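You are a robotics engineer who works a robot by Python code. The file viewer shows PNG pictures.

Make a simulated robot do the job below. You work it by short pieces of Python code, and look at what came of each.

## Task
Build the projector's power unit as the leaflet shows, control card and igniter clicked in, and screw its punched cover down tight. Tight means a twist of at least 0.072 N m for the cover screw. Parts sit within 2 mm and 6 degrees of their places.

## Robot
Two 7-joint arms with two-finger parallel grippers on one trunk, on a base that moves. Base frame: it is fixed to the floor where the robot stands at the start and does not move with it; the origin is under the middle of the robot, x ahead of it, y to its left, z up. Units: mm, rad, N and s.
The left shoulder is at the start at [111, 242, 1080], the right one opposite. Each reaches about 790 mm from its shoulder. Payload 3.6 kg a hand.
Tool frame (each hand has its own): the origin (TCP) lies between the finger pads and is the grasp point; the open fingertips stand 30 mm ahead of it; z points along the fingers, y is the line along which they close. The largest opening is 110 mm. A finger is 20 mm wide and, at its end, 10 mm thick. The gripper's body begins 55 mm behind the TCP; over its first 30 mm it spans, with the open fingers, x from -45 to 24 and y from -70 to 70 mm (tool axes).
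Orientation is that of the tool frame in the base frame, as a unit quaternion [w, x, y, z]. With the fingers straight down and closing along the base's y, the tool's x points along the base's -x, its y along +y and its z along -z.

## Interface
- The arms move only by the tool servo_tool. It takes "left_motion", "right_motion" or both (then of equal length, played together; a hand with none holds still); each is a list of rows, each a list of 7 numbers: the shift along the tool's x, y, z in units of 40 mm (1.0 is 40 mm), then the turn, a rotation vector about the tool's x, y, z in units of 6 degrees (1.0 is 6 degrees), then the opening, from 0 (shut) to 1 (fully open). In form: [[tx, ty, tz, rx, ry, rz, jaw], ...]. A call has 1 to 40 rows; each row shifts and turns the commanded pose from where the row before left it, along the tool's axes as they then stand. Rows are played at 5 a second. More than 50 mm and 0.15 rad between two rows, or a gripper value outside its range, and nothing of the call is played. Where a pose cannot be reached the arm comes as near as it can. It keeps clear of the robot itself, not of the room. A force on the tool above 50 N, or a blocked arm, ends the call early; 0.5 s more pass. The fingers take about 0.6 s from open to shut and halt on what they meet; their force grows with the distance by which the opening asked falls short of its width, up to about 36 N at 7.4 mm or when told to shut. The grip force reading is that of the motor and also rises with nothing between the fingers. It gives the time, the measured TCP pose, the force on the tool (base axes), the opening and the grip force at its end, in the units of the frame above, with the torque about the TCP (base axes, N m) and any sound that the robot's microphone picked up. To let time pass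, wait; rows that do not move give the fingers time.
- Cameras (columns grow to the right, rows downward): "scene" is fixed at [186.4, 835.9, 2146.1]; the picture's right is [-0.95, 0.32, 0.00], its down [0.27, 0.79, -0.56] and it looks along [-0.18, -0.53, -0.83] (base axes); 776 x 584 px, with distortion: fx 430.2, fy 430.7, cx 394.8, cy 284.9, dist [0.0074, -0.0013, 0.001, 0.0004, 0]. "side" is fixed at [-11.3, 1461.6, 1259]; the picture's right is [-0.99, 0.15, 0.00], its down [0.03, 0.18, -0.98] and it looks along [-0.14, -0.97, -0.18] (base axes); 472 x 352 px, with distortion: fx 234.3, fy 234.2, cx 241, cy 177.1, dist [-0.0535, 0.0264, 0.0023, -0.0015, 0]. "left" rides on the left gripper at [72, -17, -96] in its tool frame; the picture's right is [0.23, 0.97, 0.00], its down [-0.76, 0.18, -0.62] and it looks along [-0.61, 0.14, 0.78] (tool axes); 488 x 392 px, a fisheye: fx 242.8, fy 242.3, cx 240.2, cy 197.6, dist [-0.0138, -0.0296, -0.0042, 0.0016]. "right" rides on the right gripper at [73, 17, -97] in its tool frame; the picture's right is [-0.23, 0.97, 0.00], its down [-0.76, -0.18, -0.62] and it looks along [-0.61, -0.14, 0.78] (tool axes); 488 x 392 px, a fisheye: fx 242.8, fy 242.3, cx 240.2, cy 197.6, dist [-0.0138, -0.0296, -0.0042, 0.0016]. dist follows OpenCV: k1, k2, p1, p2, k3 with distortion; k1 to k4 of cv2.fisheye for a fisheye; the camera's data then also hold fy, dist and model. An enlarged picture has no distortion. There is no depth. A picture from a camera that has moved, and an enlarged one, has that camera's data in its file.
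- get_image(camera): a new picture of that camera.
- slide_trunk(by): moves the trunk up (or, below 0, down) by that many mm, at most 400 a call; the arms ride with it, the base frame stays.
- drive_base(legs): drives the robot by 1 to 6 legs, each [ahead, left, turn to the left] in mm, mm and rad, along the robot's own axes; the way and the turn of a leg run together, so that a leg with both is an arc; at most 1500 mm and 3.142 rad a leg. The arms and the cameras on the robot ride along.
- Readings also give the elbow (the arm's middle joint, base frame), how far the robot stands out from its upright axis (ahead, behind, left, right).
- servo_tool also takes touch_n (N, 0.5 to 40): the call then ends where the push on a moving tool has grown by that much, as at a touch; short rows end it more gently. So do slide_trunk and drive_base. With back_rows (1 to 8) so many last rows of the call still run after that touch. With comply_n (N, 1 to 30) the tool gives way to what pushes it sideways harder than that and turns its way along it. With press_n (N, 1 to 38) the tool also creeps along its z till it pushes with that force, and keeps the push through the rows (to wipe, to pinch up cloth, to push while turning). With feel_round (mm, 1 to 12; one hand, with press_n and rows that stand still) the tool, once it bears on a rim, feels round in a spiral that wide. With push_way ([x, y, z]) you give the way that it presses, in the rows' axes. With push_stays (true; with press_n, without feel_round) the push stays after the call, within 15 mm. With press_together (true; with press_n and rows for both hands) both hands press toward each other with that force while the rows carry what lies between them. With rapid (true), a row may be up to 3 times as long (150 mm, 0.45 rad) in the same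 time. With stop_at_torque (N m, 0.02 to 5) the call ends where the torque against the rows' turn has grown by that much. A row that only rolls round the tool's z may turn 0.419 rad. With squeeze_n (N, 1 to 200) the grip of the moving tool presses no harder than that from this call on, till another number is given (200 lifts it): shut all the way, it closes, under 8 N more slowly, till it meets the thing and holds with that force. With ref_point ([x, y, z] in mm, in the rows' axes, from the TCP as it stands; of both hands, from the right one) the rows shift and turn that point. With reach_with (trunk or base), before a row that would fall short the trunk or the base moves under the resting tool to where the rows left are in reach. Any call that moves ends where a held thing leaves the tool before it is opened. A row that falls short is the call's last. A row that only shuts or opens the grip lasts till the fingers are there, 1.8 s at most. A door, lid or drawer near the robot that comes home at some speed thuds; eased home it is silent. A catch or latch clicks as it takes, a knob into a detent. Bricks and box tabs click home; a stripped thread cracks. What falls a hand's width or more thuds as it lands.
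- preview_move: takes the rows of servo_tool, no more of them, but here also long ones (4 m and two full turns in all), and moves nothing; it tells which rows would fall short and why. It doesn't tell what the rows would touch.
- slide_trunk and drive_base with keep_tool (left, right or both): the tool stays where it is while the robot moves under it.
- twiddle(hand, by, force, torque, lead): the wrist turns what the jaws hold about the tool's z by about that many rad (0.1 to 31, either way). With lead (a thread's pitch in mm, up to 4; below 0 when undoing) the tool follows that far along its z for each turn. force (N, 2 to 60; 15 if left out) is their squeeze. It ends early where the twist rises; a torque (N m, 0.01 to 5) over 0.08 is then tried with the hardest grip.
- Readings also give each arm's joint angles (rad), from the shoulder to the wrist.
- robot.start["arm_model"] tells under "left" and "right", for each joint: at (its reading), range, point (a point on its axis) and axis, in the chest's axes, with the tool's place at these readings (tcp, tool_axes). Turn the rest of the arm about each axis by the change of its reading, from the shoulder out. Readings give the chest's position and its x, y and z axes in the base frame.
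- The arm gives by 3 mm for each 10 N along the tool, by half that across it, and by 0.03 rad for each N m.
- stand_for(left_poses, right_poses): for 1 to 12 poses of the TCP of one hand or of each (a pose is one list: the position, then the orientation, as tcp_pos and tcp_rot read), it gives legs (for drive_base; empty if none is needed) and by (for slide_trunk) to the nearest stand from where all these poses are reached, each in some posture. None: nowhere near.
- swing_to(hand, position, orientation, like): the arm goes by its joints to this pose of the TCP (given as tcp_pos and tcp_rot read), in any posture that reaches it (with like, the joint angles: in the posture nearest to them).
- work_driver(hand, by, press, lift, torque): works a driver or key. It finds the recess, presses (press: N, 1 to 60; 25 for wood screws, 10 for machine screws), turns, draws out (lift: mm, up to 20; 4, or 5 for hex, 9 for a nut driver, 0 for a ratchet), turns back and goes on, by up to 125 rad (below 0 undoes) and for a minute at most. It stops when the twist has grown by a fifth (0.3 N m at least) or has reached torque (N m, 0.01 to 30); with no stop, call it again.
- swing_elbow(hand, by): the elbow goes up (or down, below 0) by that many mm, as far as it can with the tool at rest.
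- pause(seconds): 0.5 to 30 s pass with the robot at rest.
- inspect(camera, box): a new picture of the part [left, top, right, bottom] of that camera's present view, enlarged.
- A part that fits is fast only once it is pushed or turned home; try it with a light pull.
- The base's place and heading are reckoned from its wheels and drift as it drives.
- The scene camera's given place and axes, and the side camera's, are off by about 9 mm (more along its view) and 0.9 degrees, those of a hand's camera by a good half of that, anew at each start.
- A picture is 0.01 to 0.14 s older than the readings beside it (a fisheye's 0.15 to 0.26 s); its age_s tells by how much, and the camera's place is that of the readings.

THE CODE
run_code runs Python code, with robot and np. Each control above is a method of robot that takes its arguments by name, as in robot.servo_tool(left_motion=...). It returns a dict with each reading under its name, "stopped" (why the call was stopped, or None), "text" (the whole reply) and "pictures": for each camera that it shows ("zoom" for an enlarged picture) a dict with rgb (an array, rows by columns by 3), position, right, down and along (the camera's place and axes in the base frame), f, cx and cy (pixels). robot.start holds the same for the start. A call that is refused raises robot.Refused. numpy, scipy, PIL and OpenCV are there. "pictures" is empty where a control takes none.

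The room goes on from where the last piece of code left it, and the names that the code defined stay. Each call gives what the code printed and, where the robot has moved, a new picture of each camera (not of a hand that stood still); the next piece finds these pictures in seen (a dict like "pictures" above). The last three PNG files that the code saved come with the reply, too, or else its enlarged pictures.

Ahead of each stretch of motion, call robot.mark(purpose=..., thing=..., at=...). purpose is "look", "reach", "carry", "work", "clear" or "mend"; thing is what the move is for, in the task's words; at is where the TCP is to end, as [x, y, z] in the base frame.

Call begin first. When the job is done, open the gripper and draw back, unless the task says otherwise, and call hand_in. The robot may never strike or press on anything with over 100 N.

Request:
begin()

```text
The code runs in /workdir/runs/start0.
time: 0.0
left_tcp_pos: [406.5, 68.9, 1085.1]
left_tcp_rot: [-0.001, 0.0, 1.0, 0.0]
left_force: [0.5, 0.4, 0.3]
left_wrist_torque: [0.0, -0.02, 0.04]
left_finger_gap: 110.2
left_gripper_force: 0.0
left_joint angles: [2.597, 0.438, -1.78, 1.916, 2.831, -1.798, 1.934]
left_elbow: [329.6, 349.2, 1279.5]
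right_tcp_pos: [343.7, -227.3, 1169.6]
right_tcp_rot: [0.001, 0.0, 1.0, 0.0]
right_force: [0.3, 0.0, 0.3]
right_wrist_torque: [-0.01, -0.02, 0.01]
right_finger_gap: 110.0
right_gripper_force: 0.1
right_joint angles: [2.573, 0.915, -1.407, 2.037, -1.836, 2.608, -2.875]
right_elbow: [264.5, -472.5, 1228.9]
trunk travel left (down, up): [-198.0, 565.0]
robot x, y, heading: [-0.2, 0.0, 0.001]
stands out: [462.0, 270.0, 410.0, 538.0]
chest position: [92.6, 0.7, 1084.2]
chest axes: [[0.967, 0.0, -0.2546], [0.0, 1.0, 0.0001], [0.2546, -0.0001, 0.967]]
at 0 s; pictures: scene, right, left, side
```

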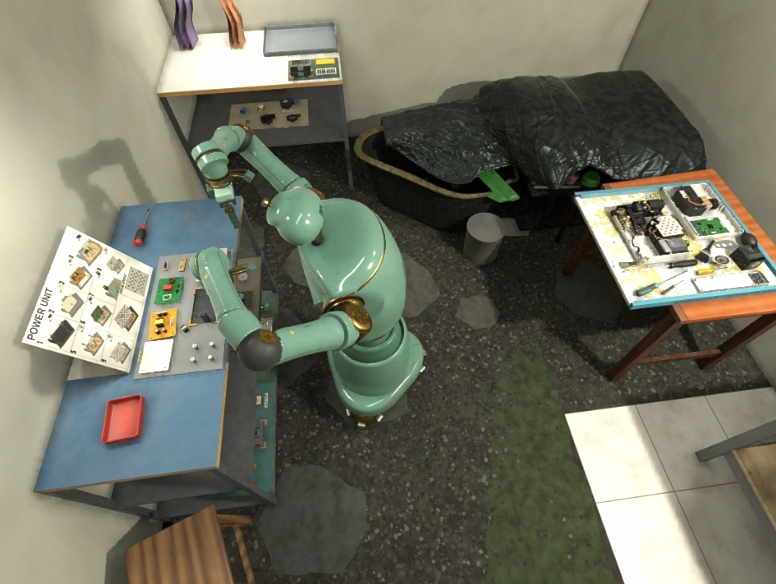

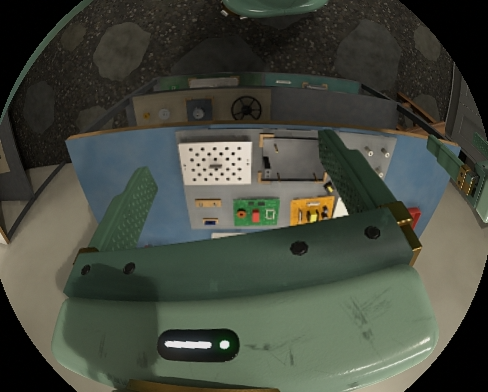

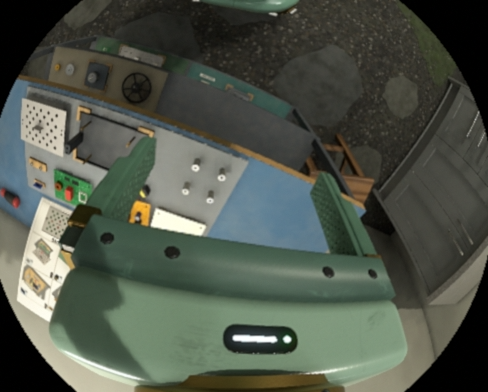

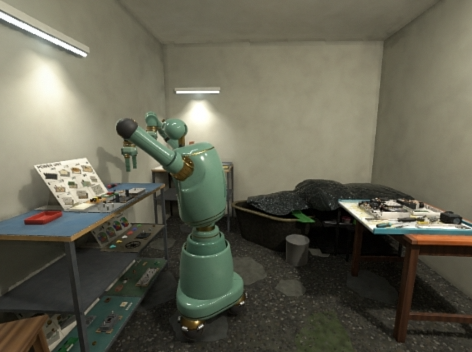

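```python
from PIL import Image
import cv2
def save(im,name,scale=1):
    i=Image.fromarray(im)
    if scale!=1: i=i.resize((int(i.width*scale),int(i.height*scale)),Image.LANCZOS)
    i.save(name)
r=robot.inspect(camera='scene',box=[15,220,165,380])
z=r['pictures']['zoom']; print({k:(v if k!='rgb' else v.shape) for k,v in z.items()}); print(r['text'])
save(z['rgb'],'leaf.png')
r=robot.inspect(camera='scene',box=[120,240,260,390])
save(r['pictures']['zoom']['rgb'],'parts.png')
r=robot.inspect(camera='right',box=[165,115,345,245])
save(r['pictures']['zoom']['rgb'],'parts_r.png')
print(robot.start.keys())
```

```text
{'position': array([ 186.4,  835.9, 2146.1]), 'right': array([-0.9468,  0.3219,  0.    ]), 'down': array([ 0.2671,  0.7857, -0.558 ]), 'along': array([-0.1796, -0.5283, -0.8299]), 'f': 1574.2, 'cx': 1450.7, 'cy': 237.3, 'age_s': 0.103, 'rgb': (584, 776, 3)}
3.66 times; it has an f, cx and cy of its own
dict_keys(['stopped', 'text', 'time', 'left_tcp_pos', 'left_tcp_rot', 'left_force', 'left_wrist_torque', 'left_finger_gap', 'left_gripper_force', 'left_joint angles', 'left_elbow', 'right_tcp_pos', 'right_tcp_rot', 'right_force', 'right_wrist_torque', 'right_finger_gap', 'right_gripper_force', 'right_joint angles', 'right_elbow', 'trunk travel left (down, up)', 'robot x, y, heading', 'stands out', 'chest position', 'chest axes', 'pictures', 'arm_model'])
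at 0 s; pictures: leaf.png, parts.png, parts_r.png
```

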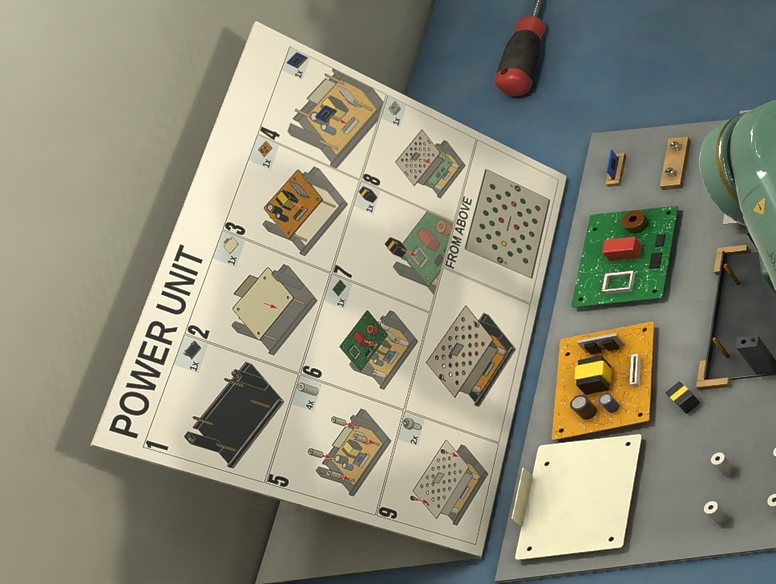

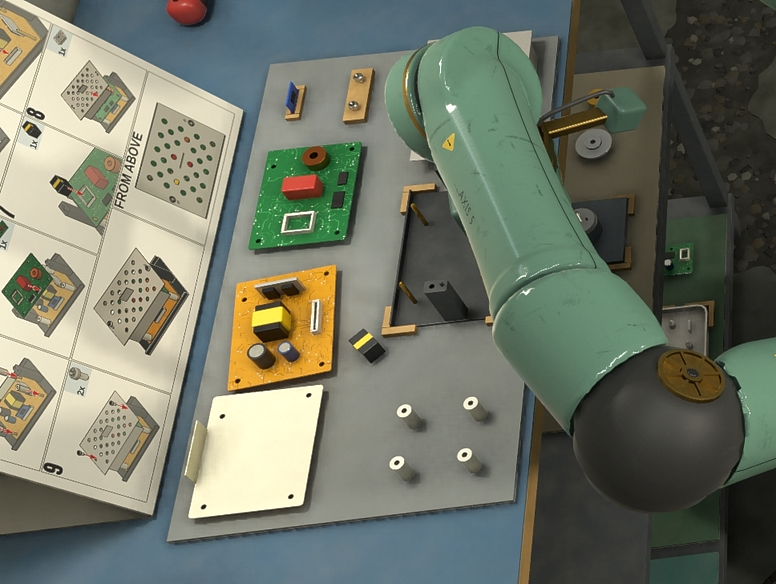

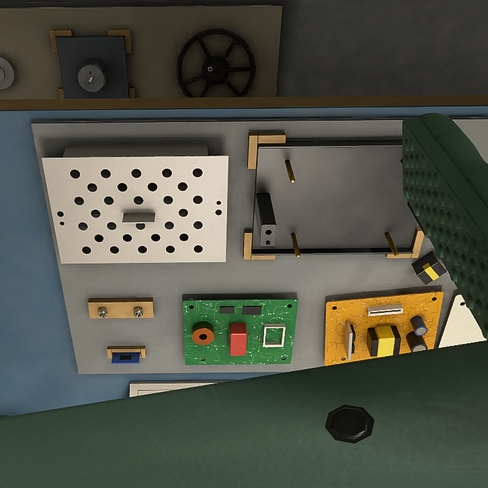

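```python
def zoom(cam,box):
    return robot.inspect(camera=cam,box=[float(b) for b in box])['pictures']['zoom']
def ray(p,u,v):
    if p.get('model','')=='fisheye' or (p.get('dist') is not None and len(p['dist'])==4):
        K=np.array([[p['f'],0,p['cx']],[0,p.get('fy',p['f']),p['cy']],[0,0,1.]])
        xy=cv2.fisheye.undistortPoints(np.array([[[u,v]]],float),K,np.array(p['dist'],float))[0,0]
    elif p.get('dist') is not None:
        K=np.array([[p['f'],0,p['cx']],[0,p.get('fy',p['f']),p['cy']],[0,0,1.]])
        xy=cv2.undistortPoints(np.array([[[u,v]]],float),K,np.array(p['dist'],float))[0,0]
    else:
        xy=[(u-p['cx'])/p['f'],(v-p['cy'])/p['f']]
    d=np.array(p['right'])*xy[0]+np.array(p['down'])*xy[1]+np.array(p['along'])
    return np.array(p['position'],float),d/np.linalg.norm(d)
def onz(p,u,v,z):
    o,d=ray(p,u,v); return o+d*(z-o[2])/d[2]
def proj(p,X):
    X=np.atleast_2d(np.array(X,float))-np.array(p['position'])
    c=np.stack([X@np.array(p['right']),X@np.array(p['down']),X@np.array(p['along'])],1)
    K=np.array([[p['f'],0,p['cx']],[0,p.get('fy',p['f']),p['cy']],[0,0,1.]])
    if p.get('dist') is not None and len(p['dist'])==4:
        return cv2.fisheye.projectPoints(c[None],np.zeros(3),np.zeros(3),K,np.array(p['dist'],float))[0][0]
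    elif p.get('dist') is not None:
        return cv2.projectPoints(c,np.zeros(3),np.zeros(3),K,np.array(p['dist'],float))[0][:,0]
    return np.stack([p['f']*c[:,0]/c[:,2]+p['cx'],p['f']*c[:,1]/c[:,2]+p['cy']],1)
def tri(rays):
    A=np.zeros((3,3));b=np.zeros(3)
    for o,d in rays:
        M=np.eye(3)-np.outer(d,d);A+=M;b+=M@o
    X=np.linalg.solve(A,b)
    return X,[float(np.linalg.norm(np.cross(X-o,d))) for o,d in rays]
z0=zoom('scene',[15,220,165,380])
corn=np.array([[91,444],[256,22],[566,176],[481,558]],float) # TL, TR, BR, BL of leaflet
nrm=(corn-[z0['cx'],z0['cy']])/z0['f']
W,H=1800,1400
Hm=cv2.getPerspectiveTransform(np.float32([[0,0],[W,0],[W,H],[0,H]]),np.float32(nrm))
acc=np.zeros((H,W,3));wt=np.zeros((H,W,1))
for bx in (15,45):
  for by in (220,255,290):
    z=zoom('scene',[bx,by,bx+120,by+90])
    K=np.array([[z['f'],0,z['cx']],[0,z['f'],z['cy']],[0,0,1]])
    M=K@Hm
    a=cv2.warpPerspective(z['rgb'].astype(np.float32),M,(W,H),flags=cv2.WARP_INVERSE_MAP|cv2.INTER_CUBIC)
    m=np.zeros(z['rgb'].shape[:2],np.float32);m[4:-4,4:-4]=1
    m=cv2.warpPerspective(m,M,(W,H),flags=cv2.WARP_INVERSE_MAP)[...,None]
    acc+=a*m;wt+=m
    print(z['f'])
leaf=np.clip(acc/np.maximum(wt,1e-6),0,255).astype(np.uint8)
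save(leaf,'leaf.png')
```

```text
2799.1
2796.5
2796.5
2796.5
2793.9
2796.5
at 0 s; pictures: leaf.png
```

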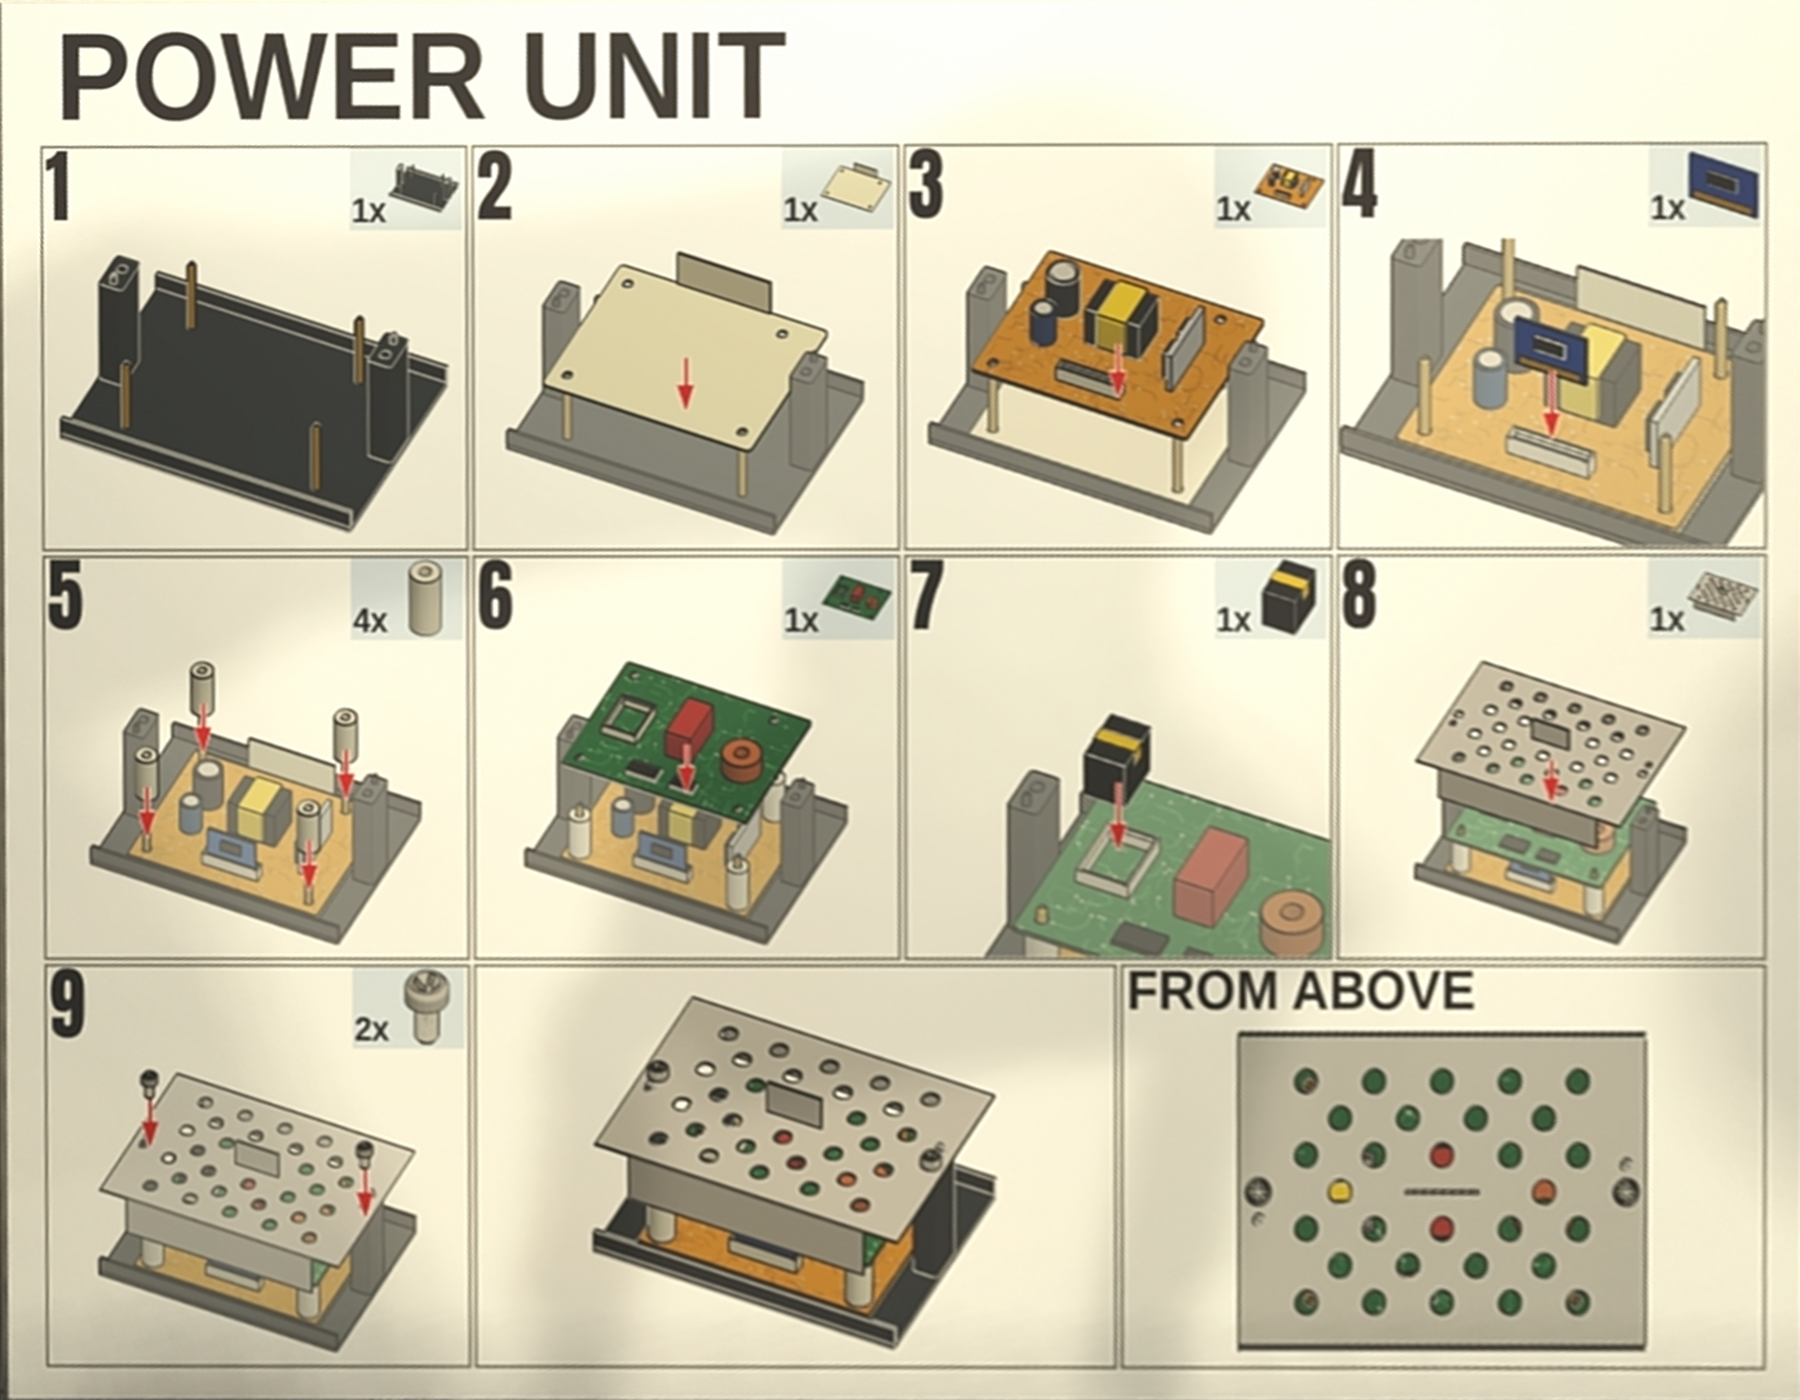

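```python
S=robot.start['pictures']
for k,v in S.items(): print(k,{a:(b if a!='rgb' else b.shape) for a,b in v.items()})
zs1=zoom('scene',[135,245,235,320]); save(zs1['rgb'],'a.png',1.5)
zs2=zoom('scene',[130,305,230,380]); save(zs2['rgb'],'b.png',1.5)
zs3=zoom('scene',[105,195,185,255]); save(zs3['rgb'],'c.png',1.5)
print(robot.start['arm_model'])
```

```text
scene {'position': array([ 186.4,  835.9, 2146.1]), 'right': array([-0.9468,  0.3219,  0.    ]), 'down': array([ 0.2671,  0.7857, -0.558 ]), 'along': array([-0.1796, -0.5283, -0.8299]), 'f': 430.2, 'cx': 394.8, 'cy': 284.9, 'fy': 430.7, 'dist': array([ 0.0074, -0.0013,  0.001 ,  0.0004,  0.    ]), 'model': 'radial', 'age_s': 0.103, 'rgb': (584, 776, 3)}
right {'position': array([ 270.7, -211.3, 1267.2]), 'right': array([2.265e-01, 9.740e-01, 1.000e-04]), 'down': array([ 0.7619, -0.1773,  0.623 ]), 'along': array([ 0.6068, -0.1411, -0.7823]), 'f': 242.8, 'cx': 240.2, 'cy': 197.6, 'fy': 242.3, 'dist': array([-0.0138, -0.0296, -0.0042,  0.0016]), 'model': 'fisheye', 'age_s': 0.223, 'rgb': (392, 488, 3)}
left {'position': array([ 333.5,   52. , 1181.9]), 'right': array([-0.2268,  0.974 ,  0.0012]), 'down': array([0.7626, 0.1768, 0.6223]), 'along': array([ 0.6058,  0.142 , -0.7828]), 'f': 242.8, 'cx': 240.2, 'cy': 197.6, 'fy': 242.3, 'dist': array([-0.0138, -0.0296, -0.0042,  0.0016]), 'model': 'fisheye', 'age_s': 0.253, 'rgb': (392, 488, 3)}
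side {'position': array([ -11.3, 1461.6, 1259. ]), 'right': array([-0.9893,  0.146 ,  0.    ]), 'down': array([ 0.0269,  0.1824, -0.9828]), 'along': array([-0.1435, -0.9723, -0.1844]), 'f': 234.3, 'cx': 241.0, 'cy': 177.1, 'fy': 234.2, 'dist': array([-0.0535,  0.0264,  0.0023, -0.0015,  0.    ]), 'model': 'radial', 'age_s': 0.067, 'rgb': (352, 472, 3)}
{'left': {'at': [2.59775, 0.4379, -1.78024, 1.91585, 2.83075, -1.79682, 1.934], 'range': [[-1.15192, 2.96706], [-0.40143, 2.56563], [-2.56563, 2.56563], [0.03491, 2.51327], [-2.86234, 2.86234], [-2.86234, 2.86234], [-3.00197, 3.00197]], 'point': [[19.3, 173.8, 0.1], [19.3, 241.8, 0.1], [63.2, 281.5, 72.7], [176.9, 348.3, 249.2], [213.0, 261.1, 270.2], [254.3, 69.8, 264.5], [268.2, 69.7, 211.3]], 'axis': [[0.0, -1.0, 0.0001], [-0.856, 0.0001, 0.517], [-0.4683, -0.424, -0.7752], [0.7917, 0.1882, -0.5812], [-0.2108, 0.9771, 0.0292], [-0.91, 0.3073, 0.2783], [-0.2537, 0.0004, 0.9673]], 'slides': [False, False, False, False, False, False, False], 'tcp': [302.5, 69.7, 80.7], 'tool_axes': [[-0.9673, -0.0008, -0.2537], [-0.0007, 1.0, -0.0006], [0.2537, -0.0004, -0.9673]]}, 'right': {'at': [2.57349, 0.91543, -1.40674, 2.03697, -1.83644, 2.60787, -2.87508], 'range': [[-1.15192, 2.96706], [-0.40143, 2.56563], [-2.56563, 2.56563], [0.03491, 2.51327], [-2.86234, 2.86234], [-2.86234, 2.86234], [-3.00197, 3.00197]], 'point': [[19.3, -173.6, 0.2], [19.3, -241.6, 0.2], [50.0, -315.8, 48.3], [129.8, -471.4, 182.3], [151.7, -401.8, 245.7], [172.3, -226.8, 331.2], [186.3, -226.9, 278.0]], 'axis': [[0.0, -1.0, 0.0001], [0.8432, -0.0001, -0.5376], [0.3276, -0.7927, 0.514], [-0.9015, -0.0995, 0.4211], [0.1052, 0.8935, 0.4365], [-0.0931, 0.8354, -0.5417], [0.2545, 0.0, -0.9671]], 'slides': [False, False, False, False, False, False, False], 'tcp':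 [220.7, -226.9, 147.5], 'tool_axes': [[-0.9671, 0.0, -0.2545], [0.0, 1.0, 0.0], [0.2545, 0.0, -0.9671]]}}
at 0 s; pictures: a.png, b.png, c.png
```

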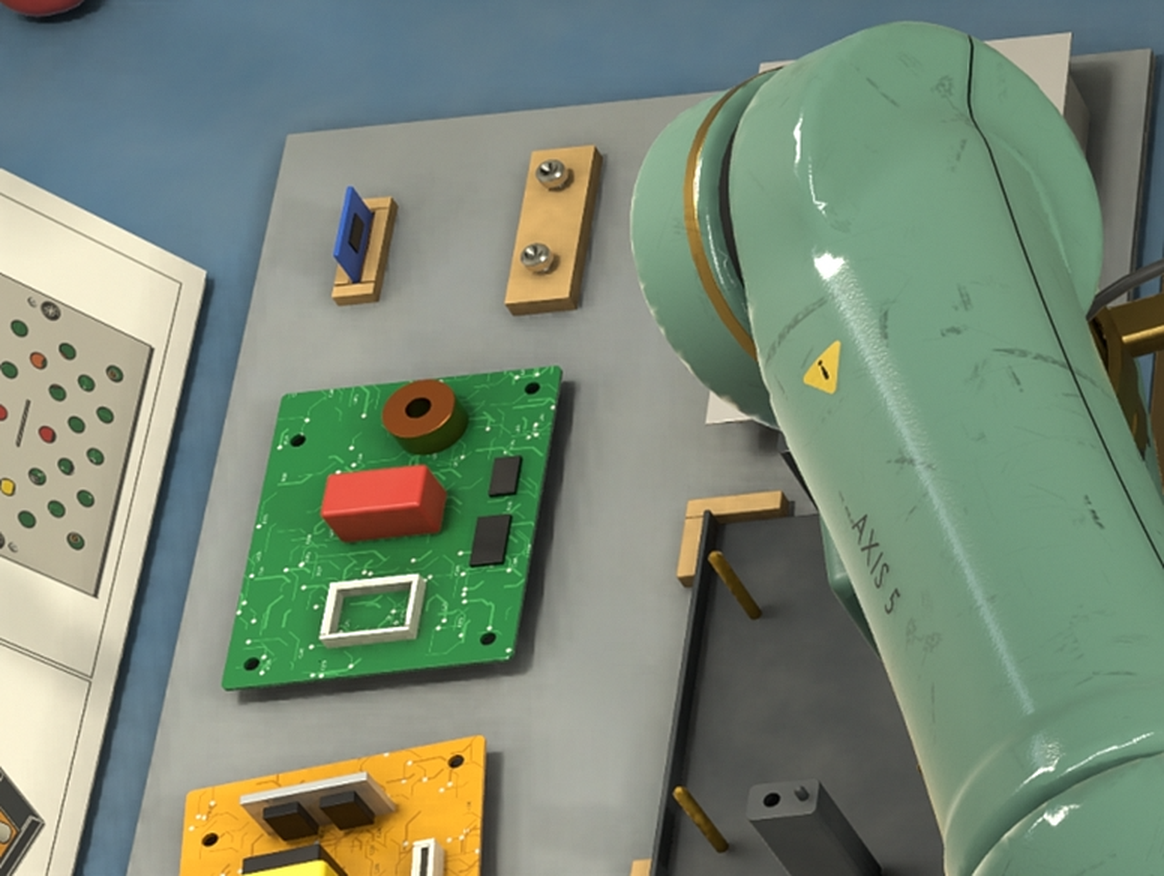

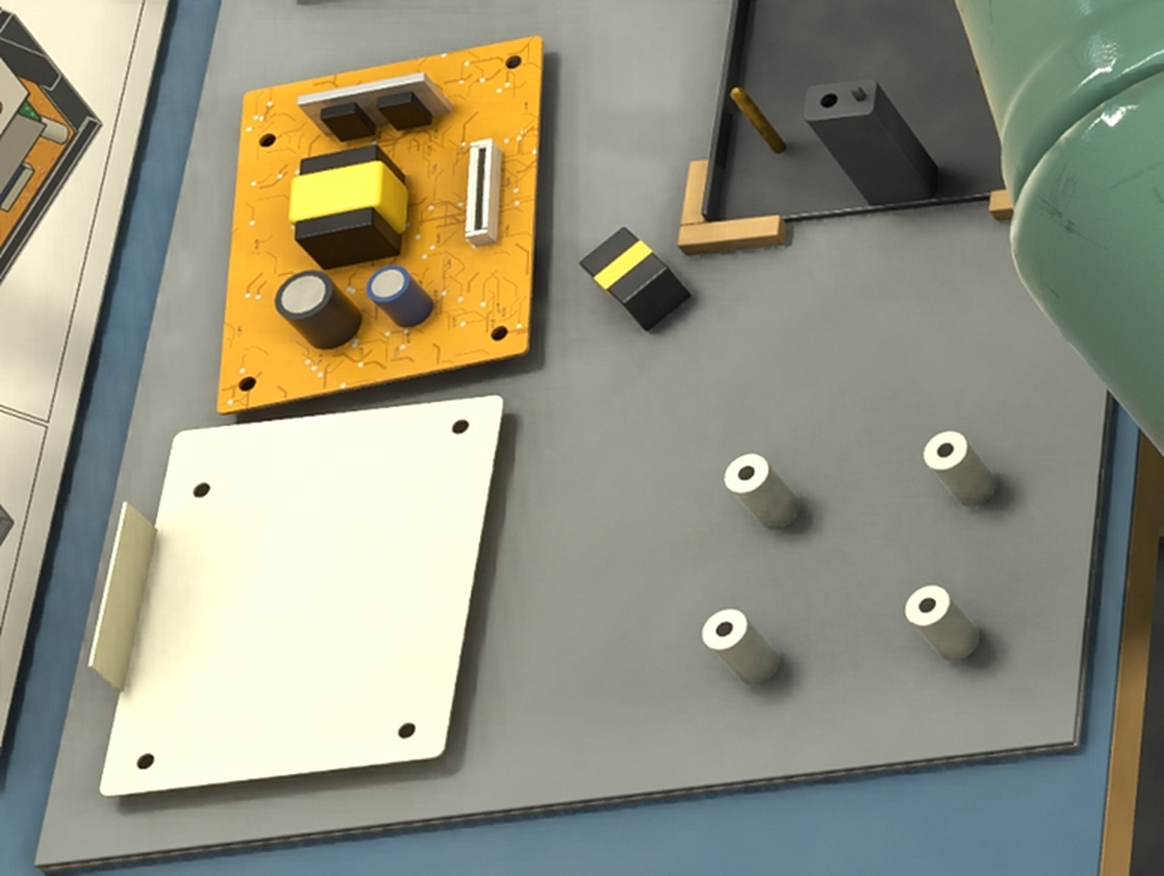

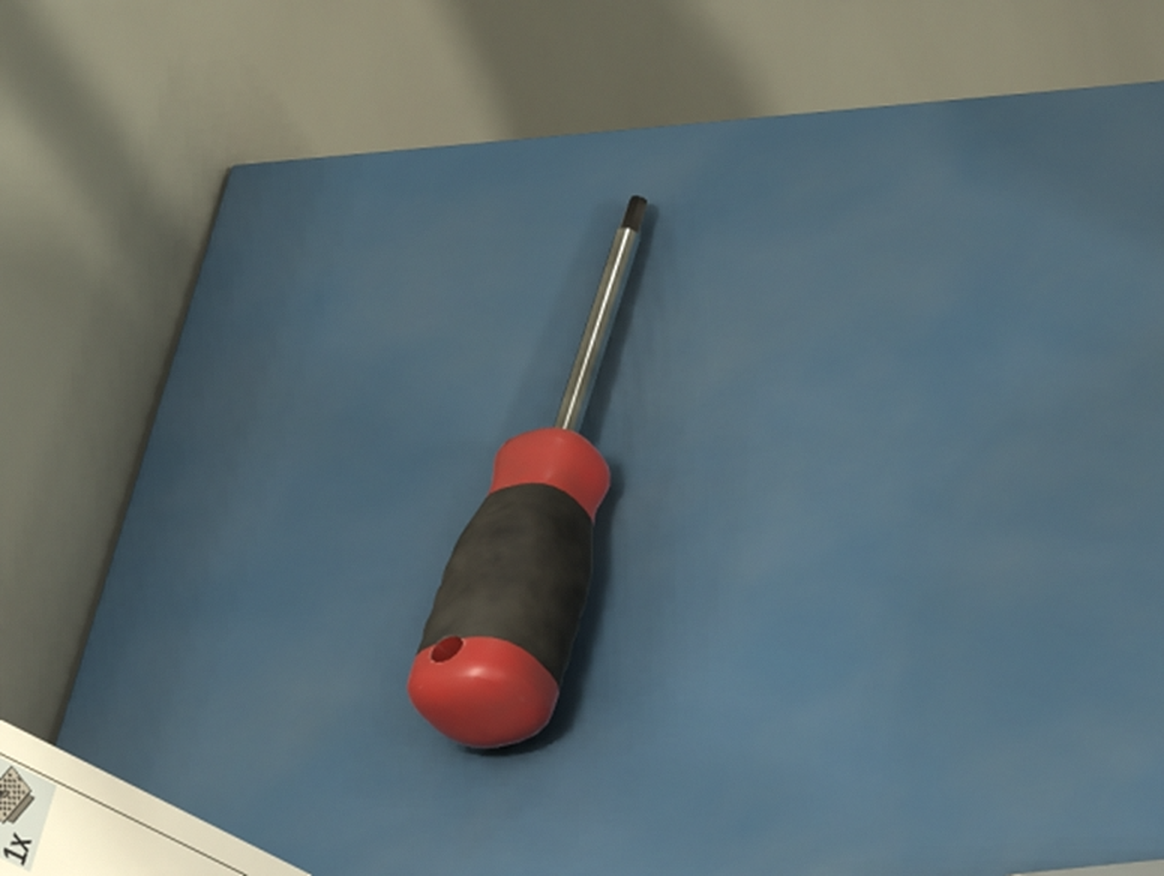

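```python
zr1=zoom('right',[250,120,330,200]); save(zr1['rgb'],'a.png',2)
print({a:(b if a!='rgb' else b.shape) for a,b in zr1.items()})
zl1=zoom('left',[60,95,165,200]); save(zl1['rgb'],'b.png',2)
zl2=zoom('left',[135,135,250,250]); save(zl2['rgb'],'c.png',2)
```

```text
{'position': array([ 270.7, -211.3, 1267.2]), 'right': array([2.265e-01, 9.740e-01, 1.000e-04]), 'down': array([ 0.7619, -0.1773,  0.623 ]), 'along': array([ 0.6068, -0.1411, -0.7823]), 'f': 1339.0, 'cx': -54.4, 'cy': 471.8, 'age_s': 0.223, 'rgb': (488, 488, 3)}
at 0 s; pictures: a.png, b.png, c.png
```

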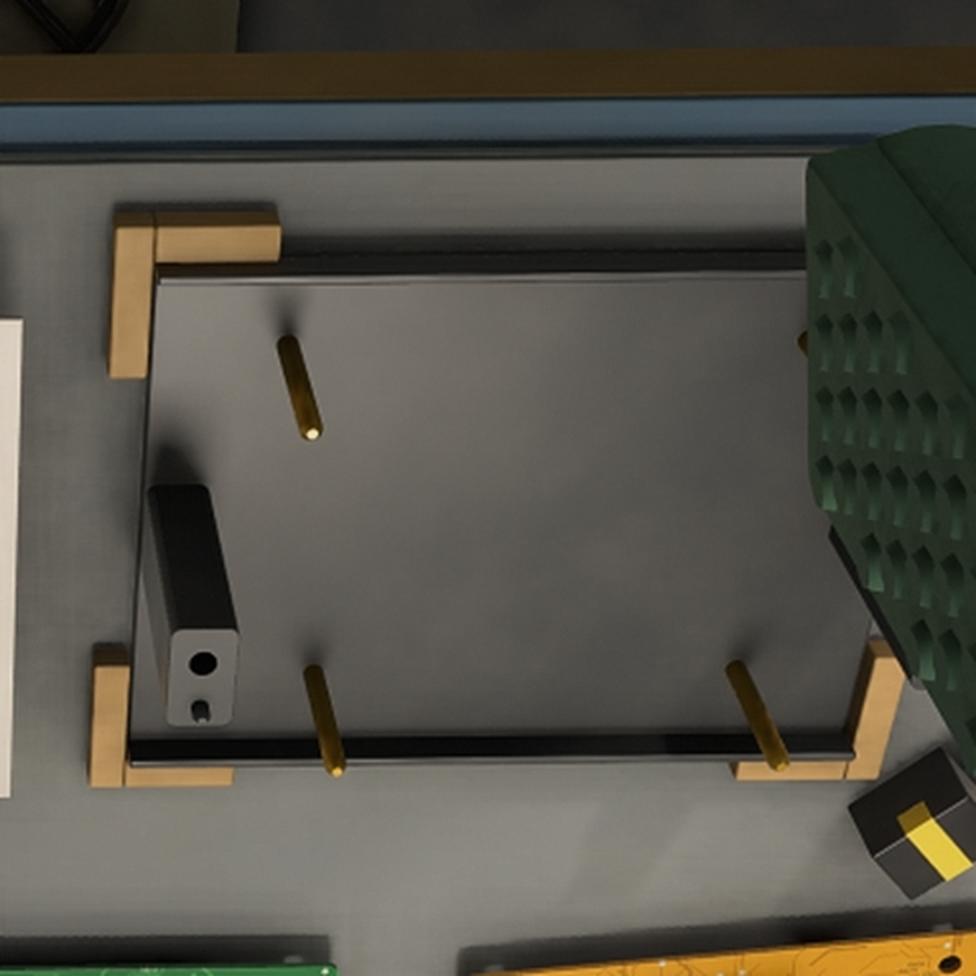

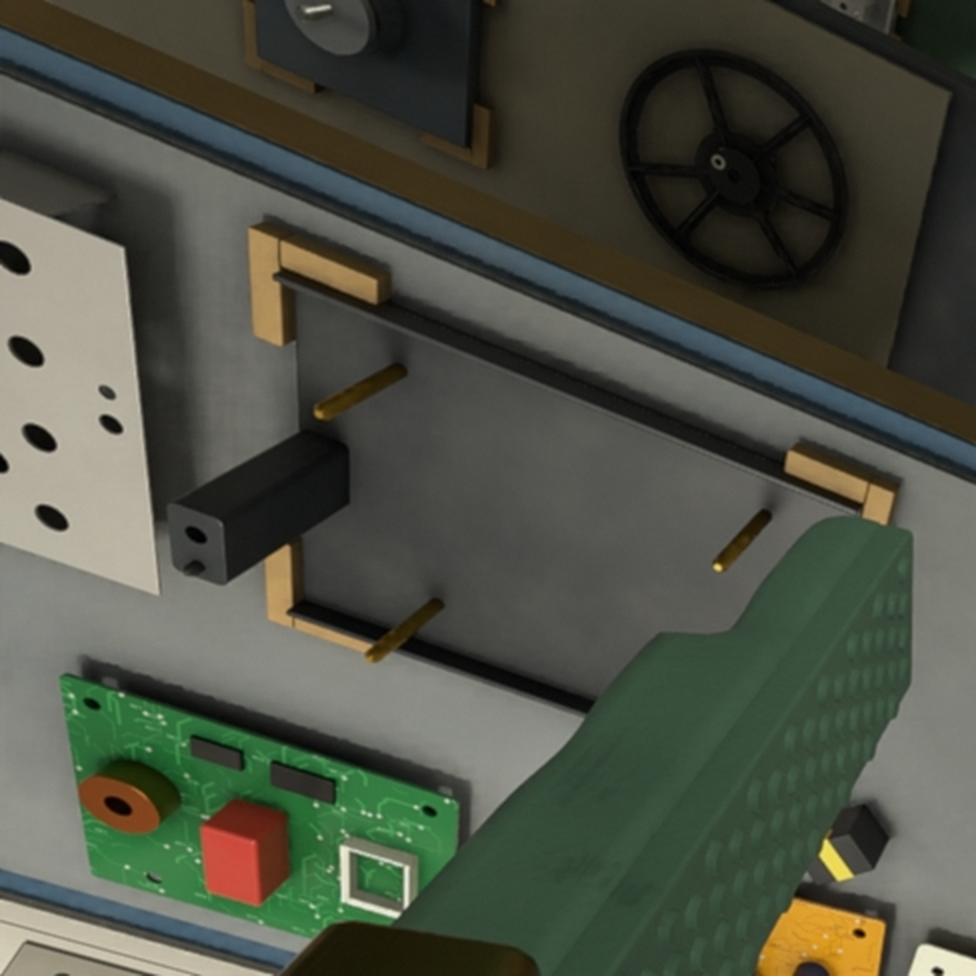

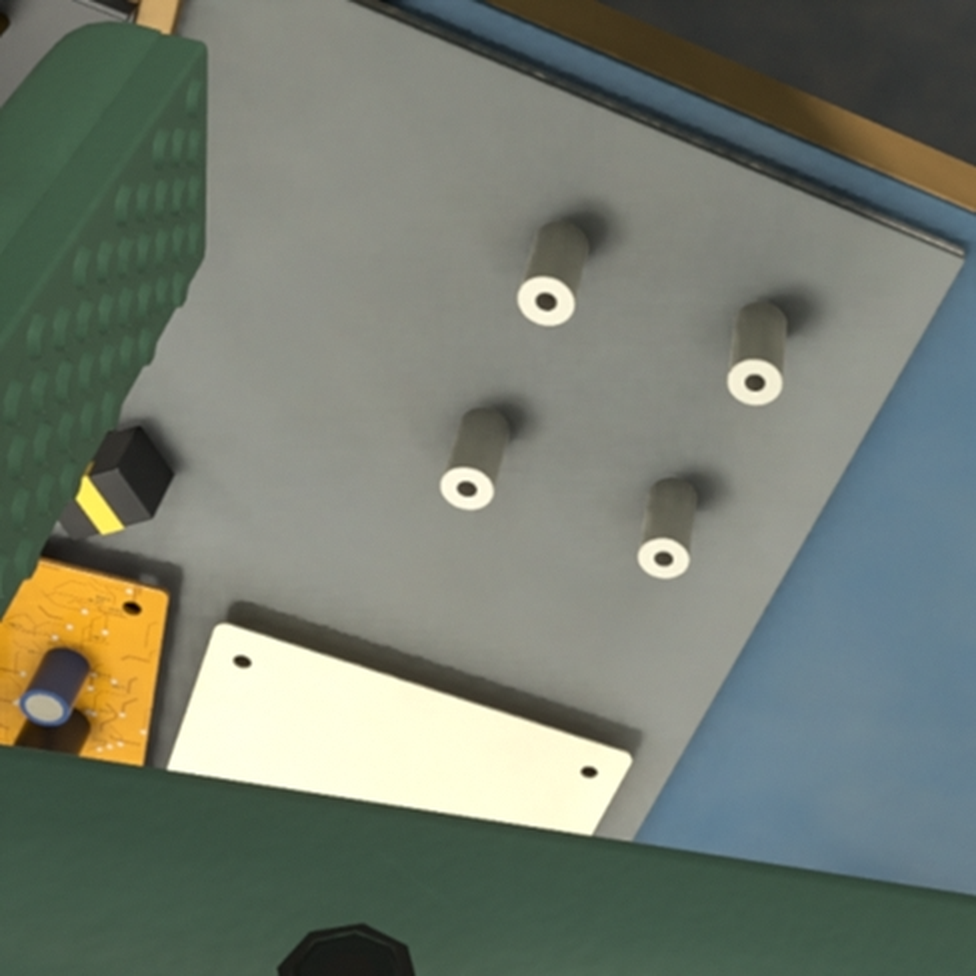

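```python
def R_(p,U,V,s): return ray(p,(U+.5)/s-.5,(V+.5)/s-.5)
np.set_printoptions(precision=2,suppress=True,linewidth=160)
for n,a,b in [('sp1',(747,473),(467,489)),('sp2',(945,450),(546,301)),('sp3',(724,629),(664,559)),('sp4',(927,605),(755,383)),('sheetNR',(460,427),(242,661)),('sheetNL',(406,730),(589,772)),('orNL',(499,333),(132,608))]:
    print(n,tri([R_(zs2,*a,1.5),R_(zl2,*b,2)]))
for n,a,b in [('pinNR',(313,433),(320,412)),('pinFR',(337,770),(371,657)),('postR',(203,663),(196,534))]:
    print(n,tri([R_(zr1,*a,2),R_(zl1,*b,2)]))
print(tri([R_(zr1,337,770,2),R_(zs1,714,556,1.5)]))
print(tri([R_(zr1,781,765,2),R_(zs1,679,792,1.5)]))
```

```text
sp1 (array([618.64,  13.13, 828.23]), [1.4773928534465433, 1.4773928534466372])
sp2 (array([562.58,  25.34, 829.65]), [2.2582310114196766, 2.2582310114195585])
sp3 (array([628.02,  61.92, 829.74]), [1.3796915131478624, 1.3796915131477336])
sp4 (array([571.93,  73.99, 831.35]), [1.8453198492927718, 1.8453198492927667])
sheetNR (array([704.64, -42.11, 809.3 ]), [0.5075532329352765, 0.5075532329354357])
sheetNL (array([722.11,  54.09, 812.83]), [0.43463742267525335, 0.43463742267529804])
orNL (array([692.24, -70.66, 809.1 ]), [0.6204691358127904, 0.6204691358127448])
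pinNR (array([ 508.83, -189.55,  840.35]), [2.371572581484162, 2.3715725814844206])
pinFR (array([ 582.62, -194.39,  839.7 ]), [2.2759436943338036, 2.2759436943336935])
postR (array([ 540.41, -215.79,  858.35]), [2.446868406823935, 2.4468684068241204])
(array([ 590.24, -196.02,  833.29]), [5.069840835662418, 5.069840835662352])
(array([ 606.33, -110.77,  836.05]), [4.608538039726795, 4.60853803972684])
at 0 s; pictures: none, as the robot has not moved
```

```python
import time, pickle
from scipy.spatial.transform import Rotation as Rot
from PIL import ImageDraw
def q2R(q): return Rot.from_quat([q[1],q[2],q[3],q[0]]).as_matrix()
def R2q(R):
    q=Rot.from_matrix(R).as_quat(); return [float(q[3]),float(q[0]),float(q[1]),float(q[2])]
CAL={c:np.zeros(6) for c in ('scene','side','left','right')}  # shift (mm), rotvec, in camera axes
VIEWS={}
LAST=robot.start
class View:
    def __init__(s,name,cam):
        s.name=name;s.cam=cam
        r=robot.get_image(camera=cam); s.p=r['pictures'][cam]
        s.o0=np.array(s.p['position'],float)
        R=np.stack([s.p['right'],s.p['down'],s.p['along']],1); U,_,Vt=np.linalg.svd(R); s.R0=U@Vt
        s.tiles=[]; s.d=np.zeros(6)
        s.rd={k:v for k,v in LAST.items() if k not in('pictures','text','arm_model')}
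        VIEWS[name]=s
    def pose(s,cal=None,d=None):
        c=(CAL[s.cam] if cal is None else cal)+(s.d if d is None else d)
        return s.o0+s.R0@c[:3], s.R0@Rot.from_rotvec(c[3:]).as_matrix()
    def grab(s,box,step=None):
        w,h={'scene':(120,90),'side':(76,56)}.get(s.cam,(76,76))
        if step: w=h=step
        Hh,Ww=s.p['rgb'].shape[:2]
        box=[max(0,box[0]),max(0,box[1]),min(Ww,box[2]),min(Hh,box[3])]
        nx=max(1,int(np.ceil((box[2]-box[0]-4)/(w-4))));ny=max(1,int(np.ceil((box[3]-box[1]-4)/(h-4))))
        xs=np.linspace(box[0],box[2]-w,nx) if nx>1 else [np.clip((box[0]+box[2]-w)/2,0,Ww-w)]
        ys=np.linspace(box[1],box[3]-h,ny) if ny>1 else [np.clip((box[1]+box[3]-h)/2,0,Hh-h)]
        for x in xs:
            for y in ys:
                try: s.tiles.append(zoom(s.cam,[x,y,x+w,y+h]))
                except robot.Refused as e: print('refused',e)
        return s
    def grabw(s,pts,m=6):
        uv=proj(s.p,pts); return s.grab([uv[:,0].min()-m,uv[:,1].min()-m,uv[:,0].max()+m,uv[:,1].max()+m])
    def sample(s,D):  # D: directions in camera axes
        sh=D.shape[:2]; zz=np.maximum(D[...,2],1e-6); x=(D[...,0]/zz).astype(np.float32);y=(D[...,1]/zz).astype(np.float32)
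        p=s.p; k=p['dist']; r=np.hypot(x,y)+1e-9
        if len(k)==4:
            t=np.arctan(r); sc=t*(1+k[0]*t**2+k[1]*t**4+k[2]*t**6+k[3]*t**8)/r
        else: sc=1+k[0]*r**2+k[1]*r**4
        acc=cv2.remap(p['rgb'],(x*sc*p['f']+p['cx']).astype(np.float32),(y*sc*p['fy']+p['cy']).astype(np.float32),cv2.INTER_CUBIC).astype(np.float32)*1e-4
        wt=np.full(sh+(1,),1e-4,np.float32)
        for t in s.tiles:
            u=(x*t['f']+t['cx']).astype(np.float32);v=(y*t['f']+t['cy']).astype(np.float32);Hh,Ww=t['rgb'].shape[:2]
            m=np.clip(np.minimum(np.minimum(u,Ww-1-u),np.minimum(v,Hh-1-v))-2,0,30)[...,None]
            if m.max()<=0: continue
            acc+=cv2.remap(t['rgb'],u,v,cv2.INTER_CUBIC)*m; wt+=m
        return np.clip(acc/wt,0,255).astype(np.uint8)
class Plane:
    # picture of a plane: centre c, picture right ex, picture down ey, size in mm, res px/mm
    def __init__(s,v,c,size,res,ex=(0,-1,0),ey=(-1,0,0)):
        s.v=v;s.c=np.array(c,float);s.res=res;s.ex=np.array(ex,float);s.ey=np.array(ey,float)
        s.W=int(size[0]*res);s.H=int(size[1]*res); s.o,s.R=v.pose()
        U,V=np.meshgrid(np.arange(s.W),np.arange(s.H))
        s.im=v.sample((s.X(U,V)-s.o)@s.R)
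    def X(s,U,V):
        U=np.asarray(U,float)[...,None];V=np.asarray(V,float)[...,None]
        return s.c+s.ex*(U-s.W/2)/s.res+s.ey*(V-s.H/2)/s.res
    def dirc(s,U,V):
        d=(s.X(U,V)-s.o)@s.R; return d/np.linalg.norm(d,axis=-1,keepdims=True)
    def px(s,X):
        X=np.atleast_2d(np.array(X,float)); n=np.cross(s.ex,s.ey); o,R=s.v.pose(); d=(X-o)@R@s.R.T
        Y=s.o+d*(((s.c-s.o)@n)/(d@n))[:,None]-s.c
        return np.stack([Y@s.ex*s.res+s.W/2,Y@s.ey*s.res+s.H/2],1)
    def at(s,U,V,z):
        o,R=s.v.pose(); d=R@s.dirc(U,V); return o+d*(z-o[2])/d[2]
    def show(s,name,pts=None,gamma=1,lines=None):
        im=s.im if gamma==1 else (255*(s.im/255.)**gamma).astype(np.uint8)
        i=Image.fromarray(im); dr=ImageDraw.Draw(i)
        if pts is not None:
            for u,v in s.px(pts):
                dr.line([u-6,v,u+6,v],fill=(255,0,255));dr.line([u,v-6,u,v+6],fill=(255,0,255))
        for L in (lines or []):
            dr.line([tuple(a) for a in s.px(L)],fill=(0,255,255))
        if name: i.save(name)
        return np.array(i)
t=time.time()
reg=[[x,y,810] for x in (460,830) for y in(-400,130)]
s0=View('s0','scene').grab([110,195,245,385])
r0=View('r0','right').grab([170,120,400,240])
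l0=View('l0','left').grab([10,80,255,240])
print(time.time()-t,len(s0.tiles),len(r0.tiles),len(l0.tiles))
O={}
for v,n in((s0,'a'),(r0,'b'),(l0,'c')):
    O[v.name]=Plane(v,[640,-140,810],(560,400),3); O[v.name].show(n+'.png')
```

```text
23.405765771865845 6 8 12
at 0 s; pictures: a.png, b.png, c.png
```

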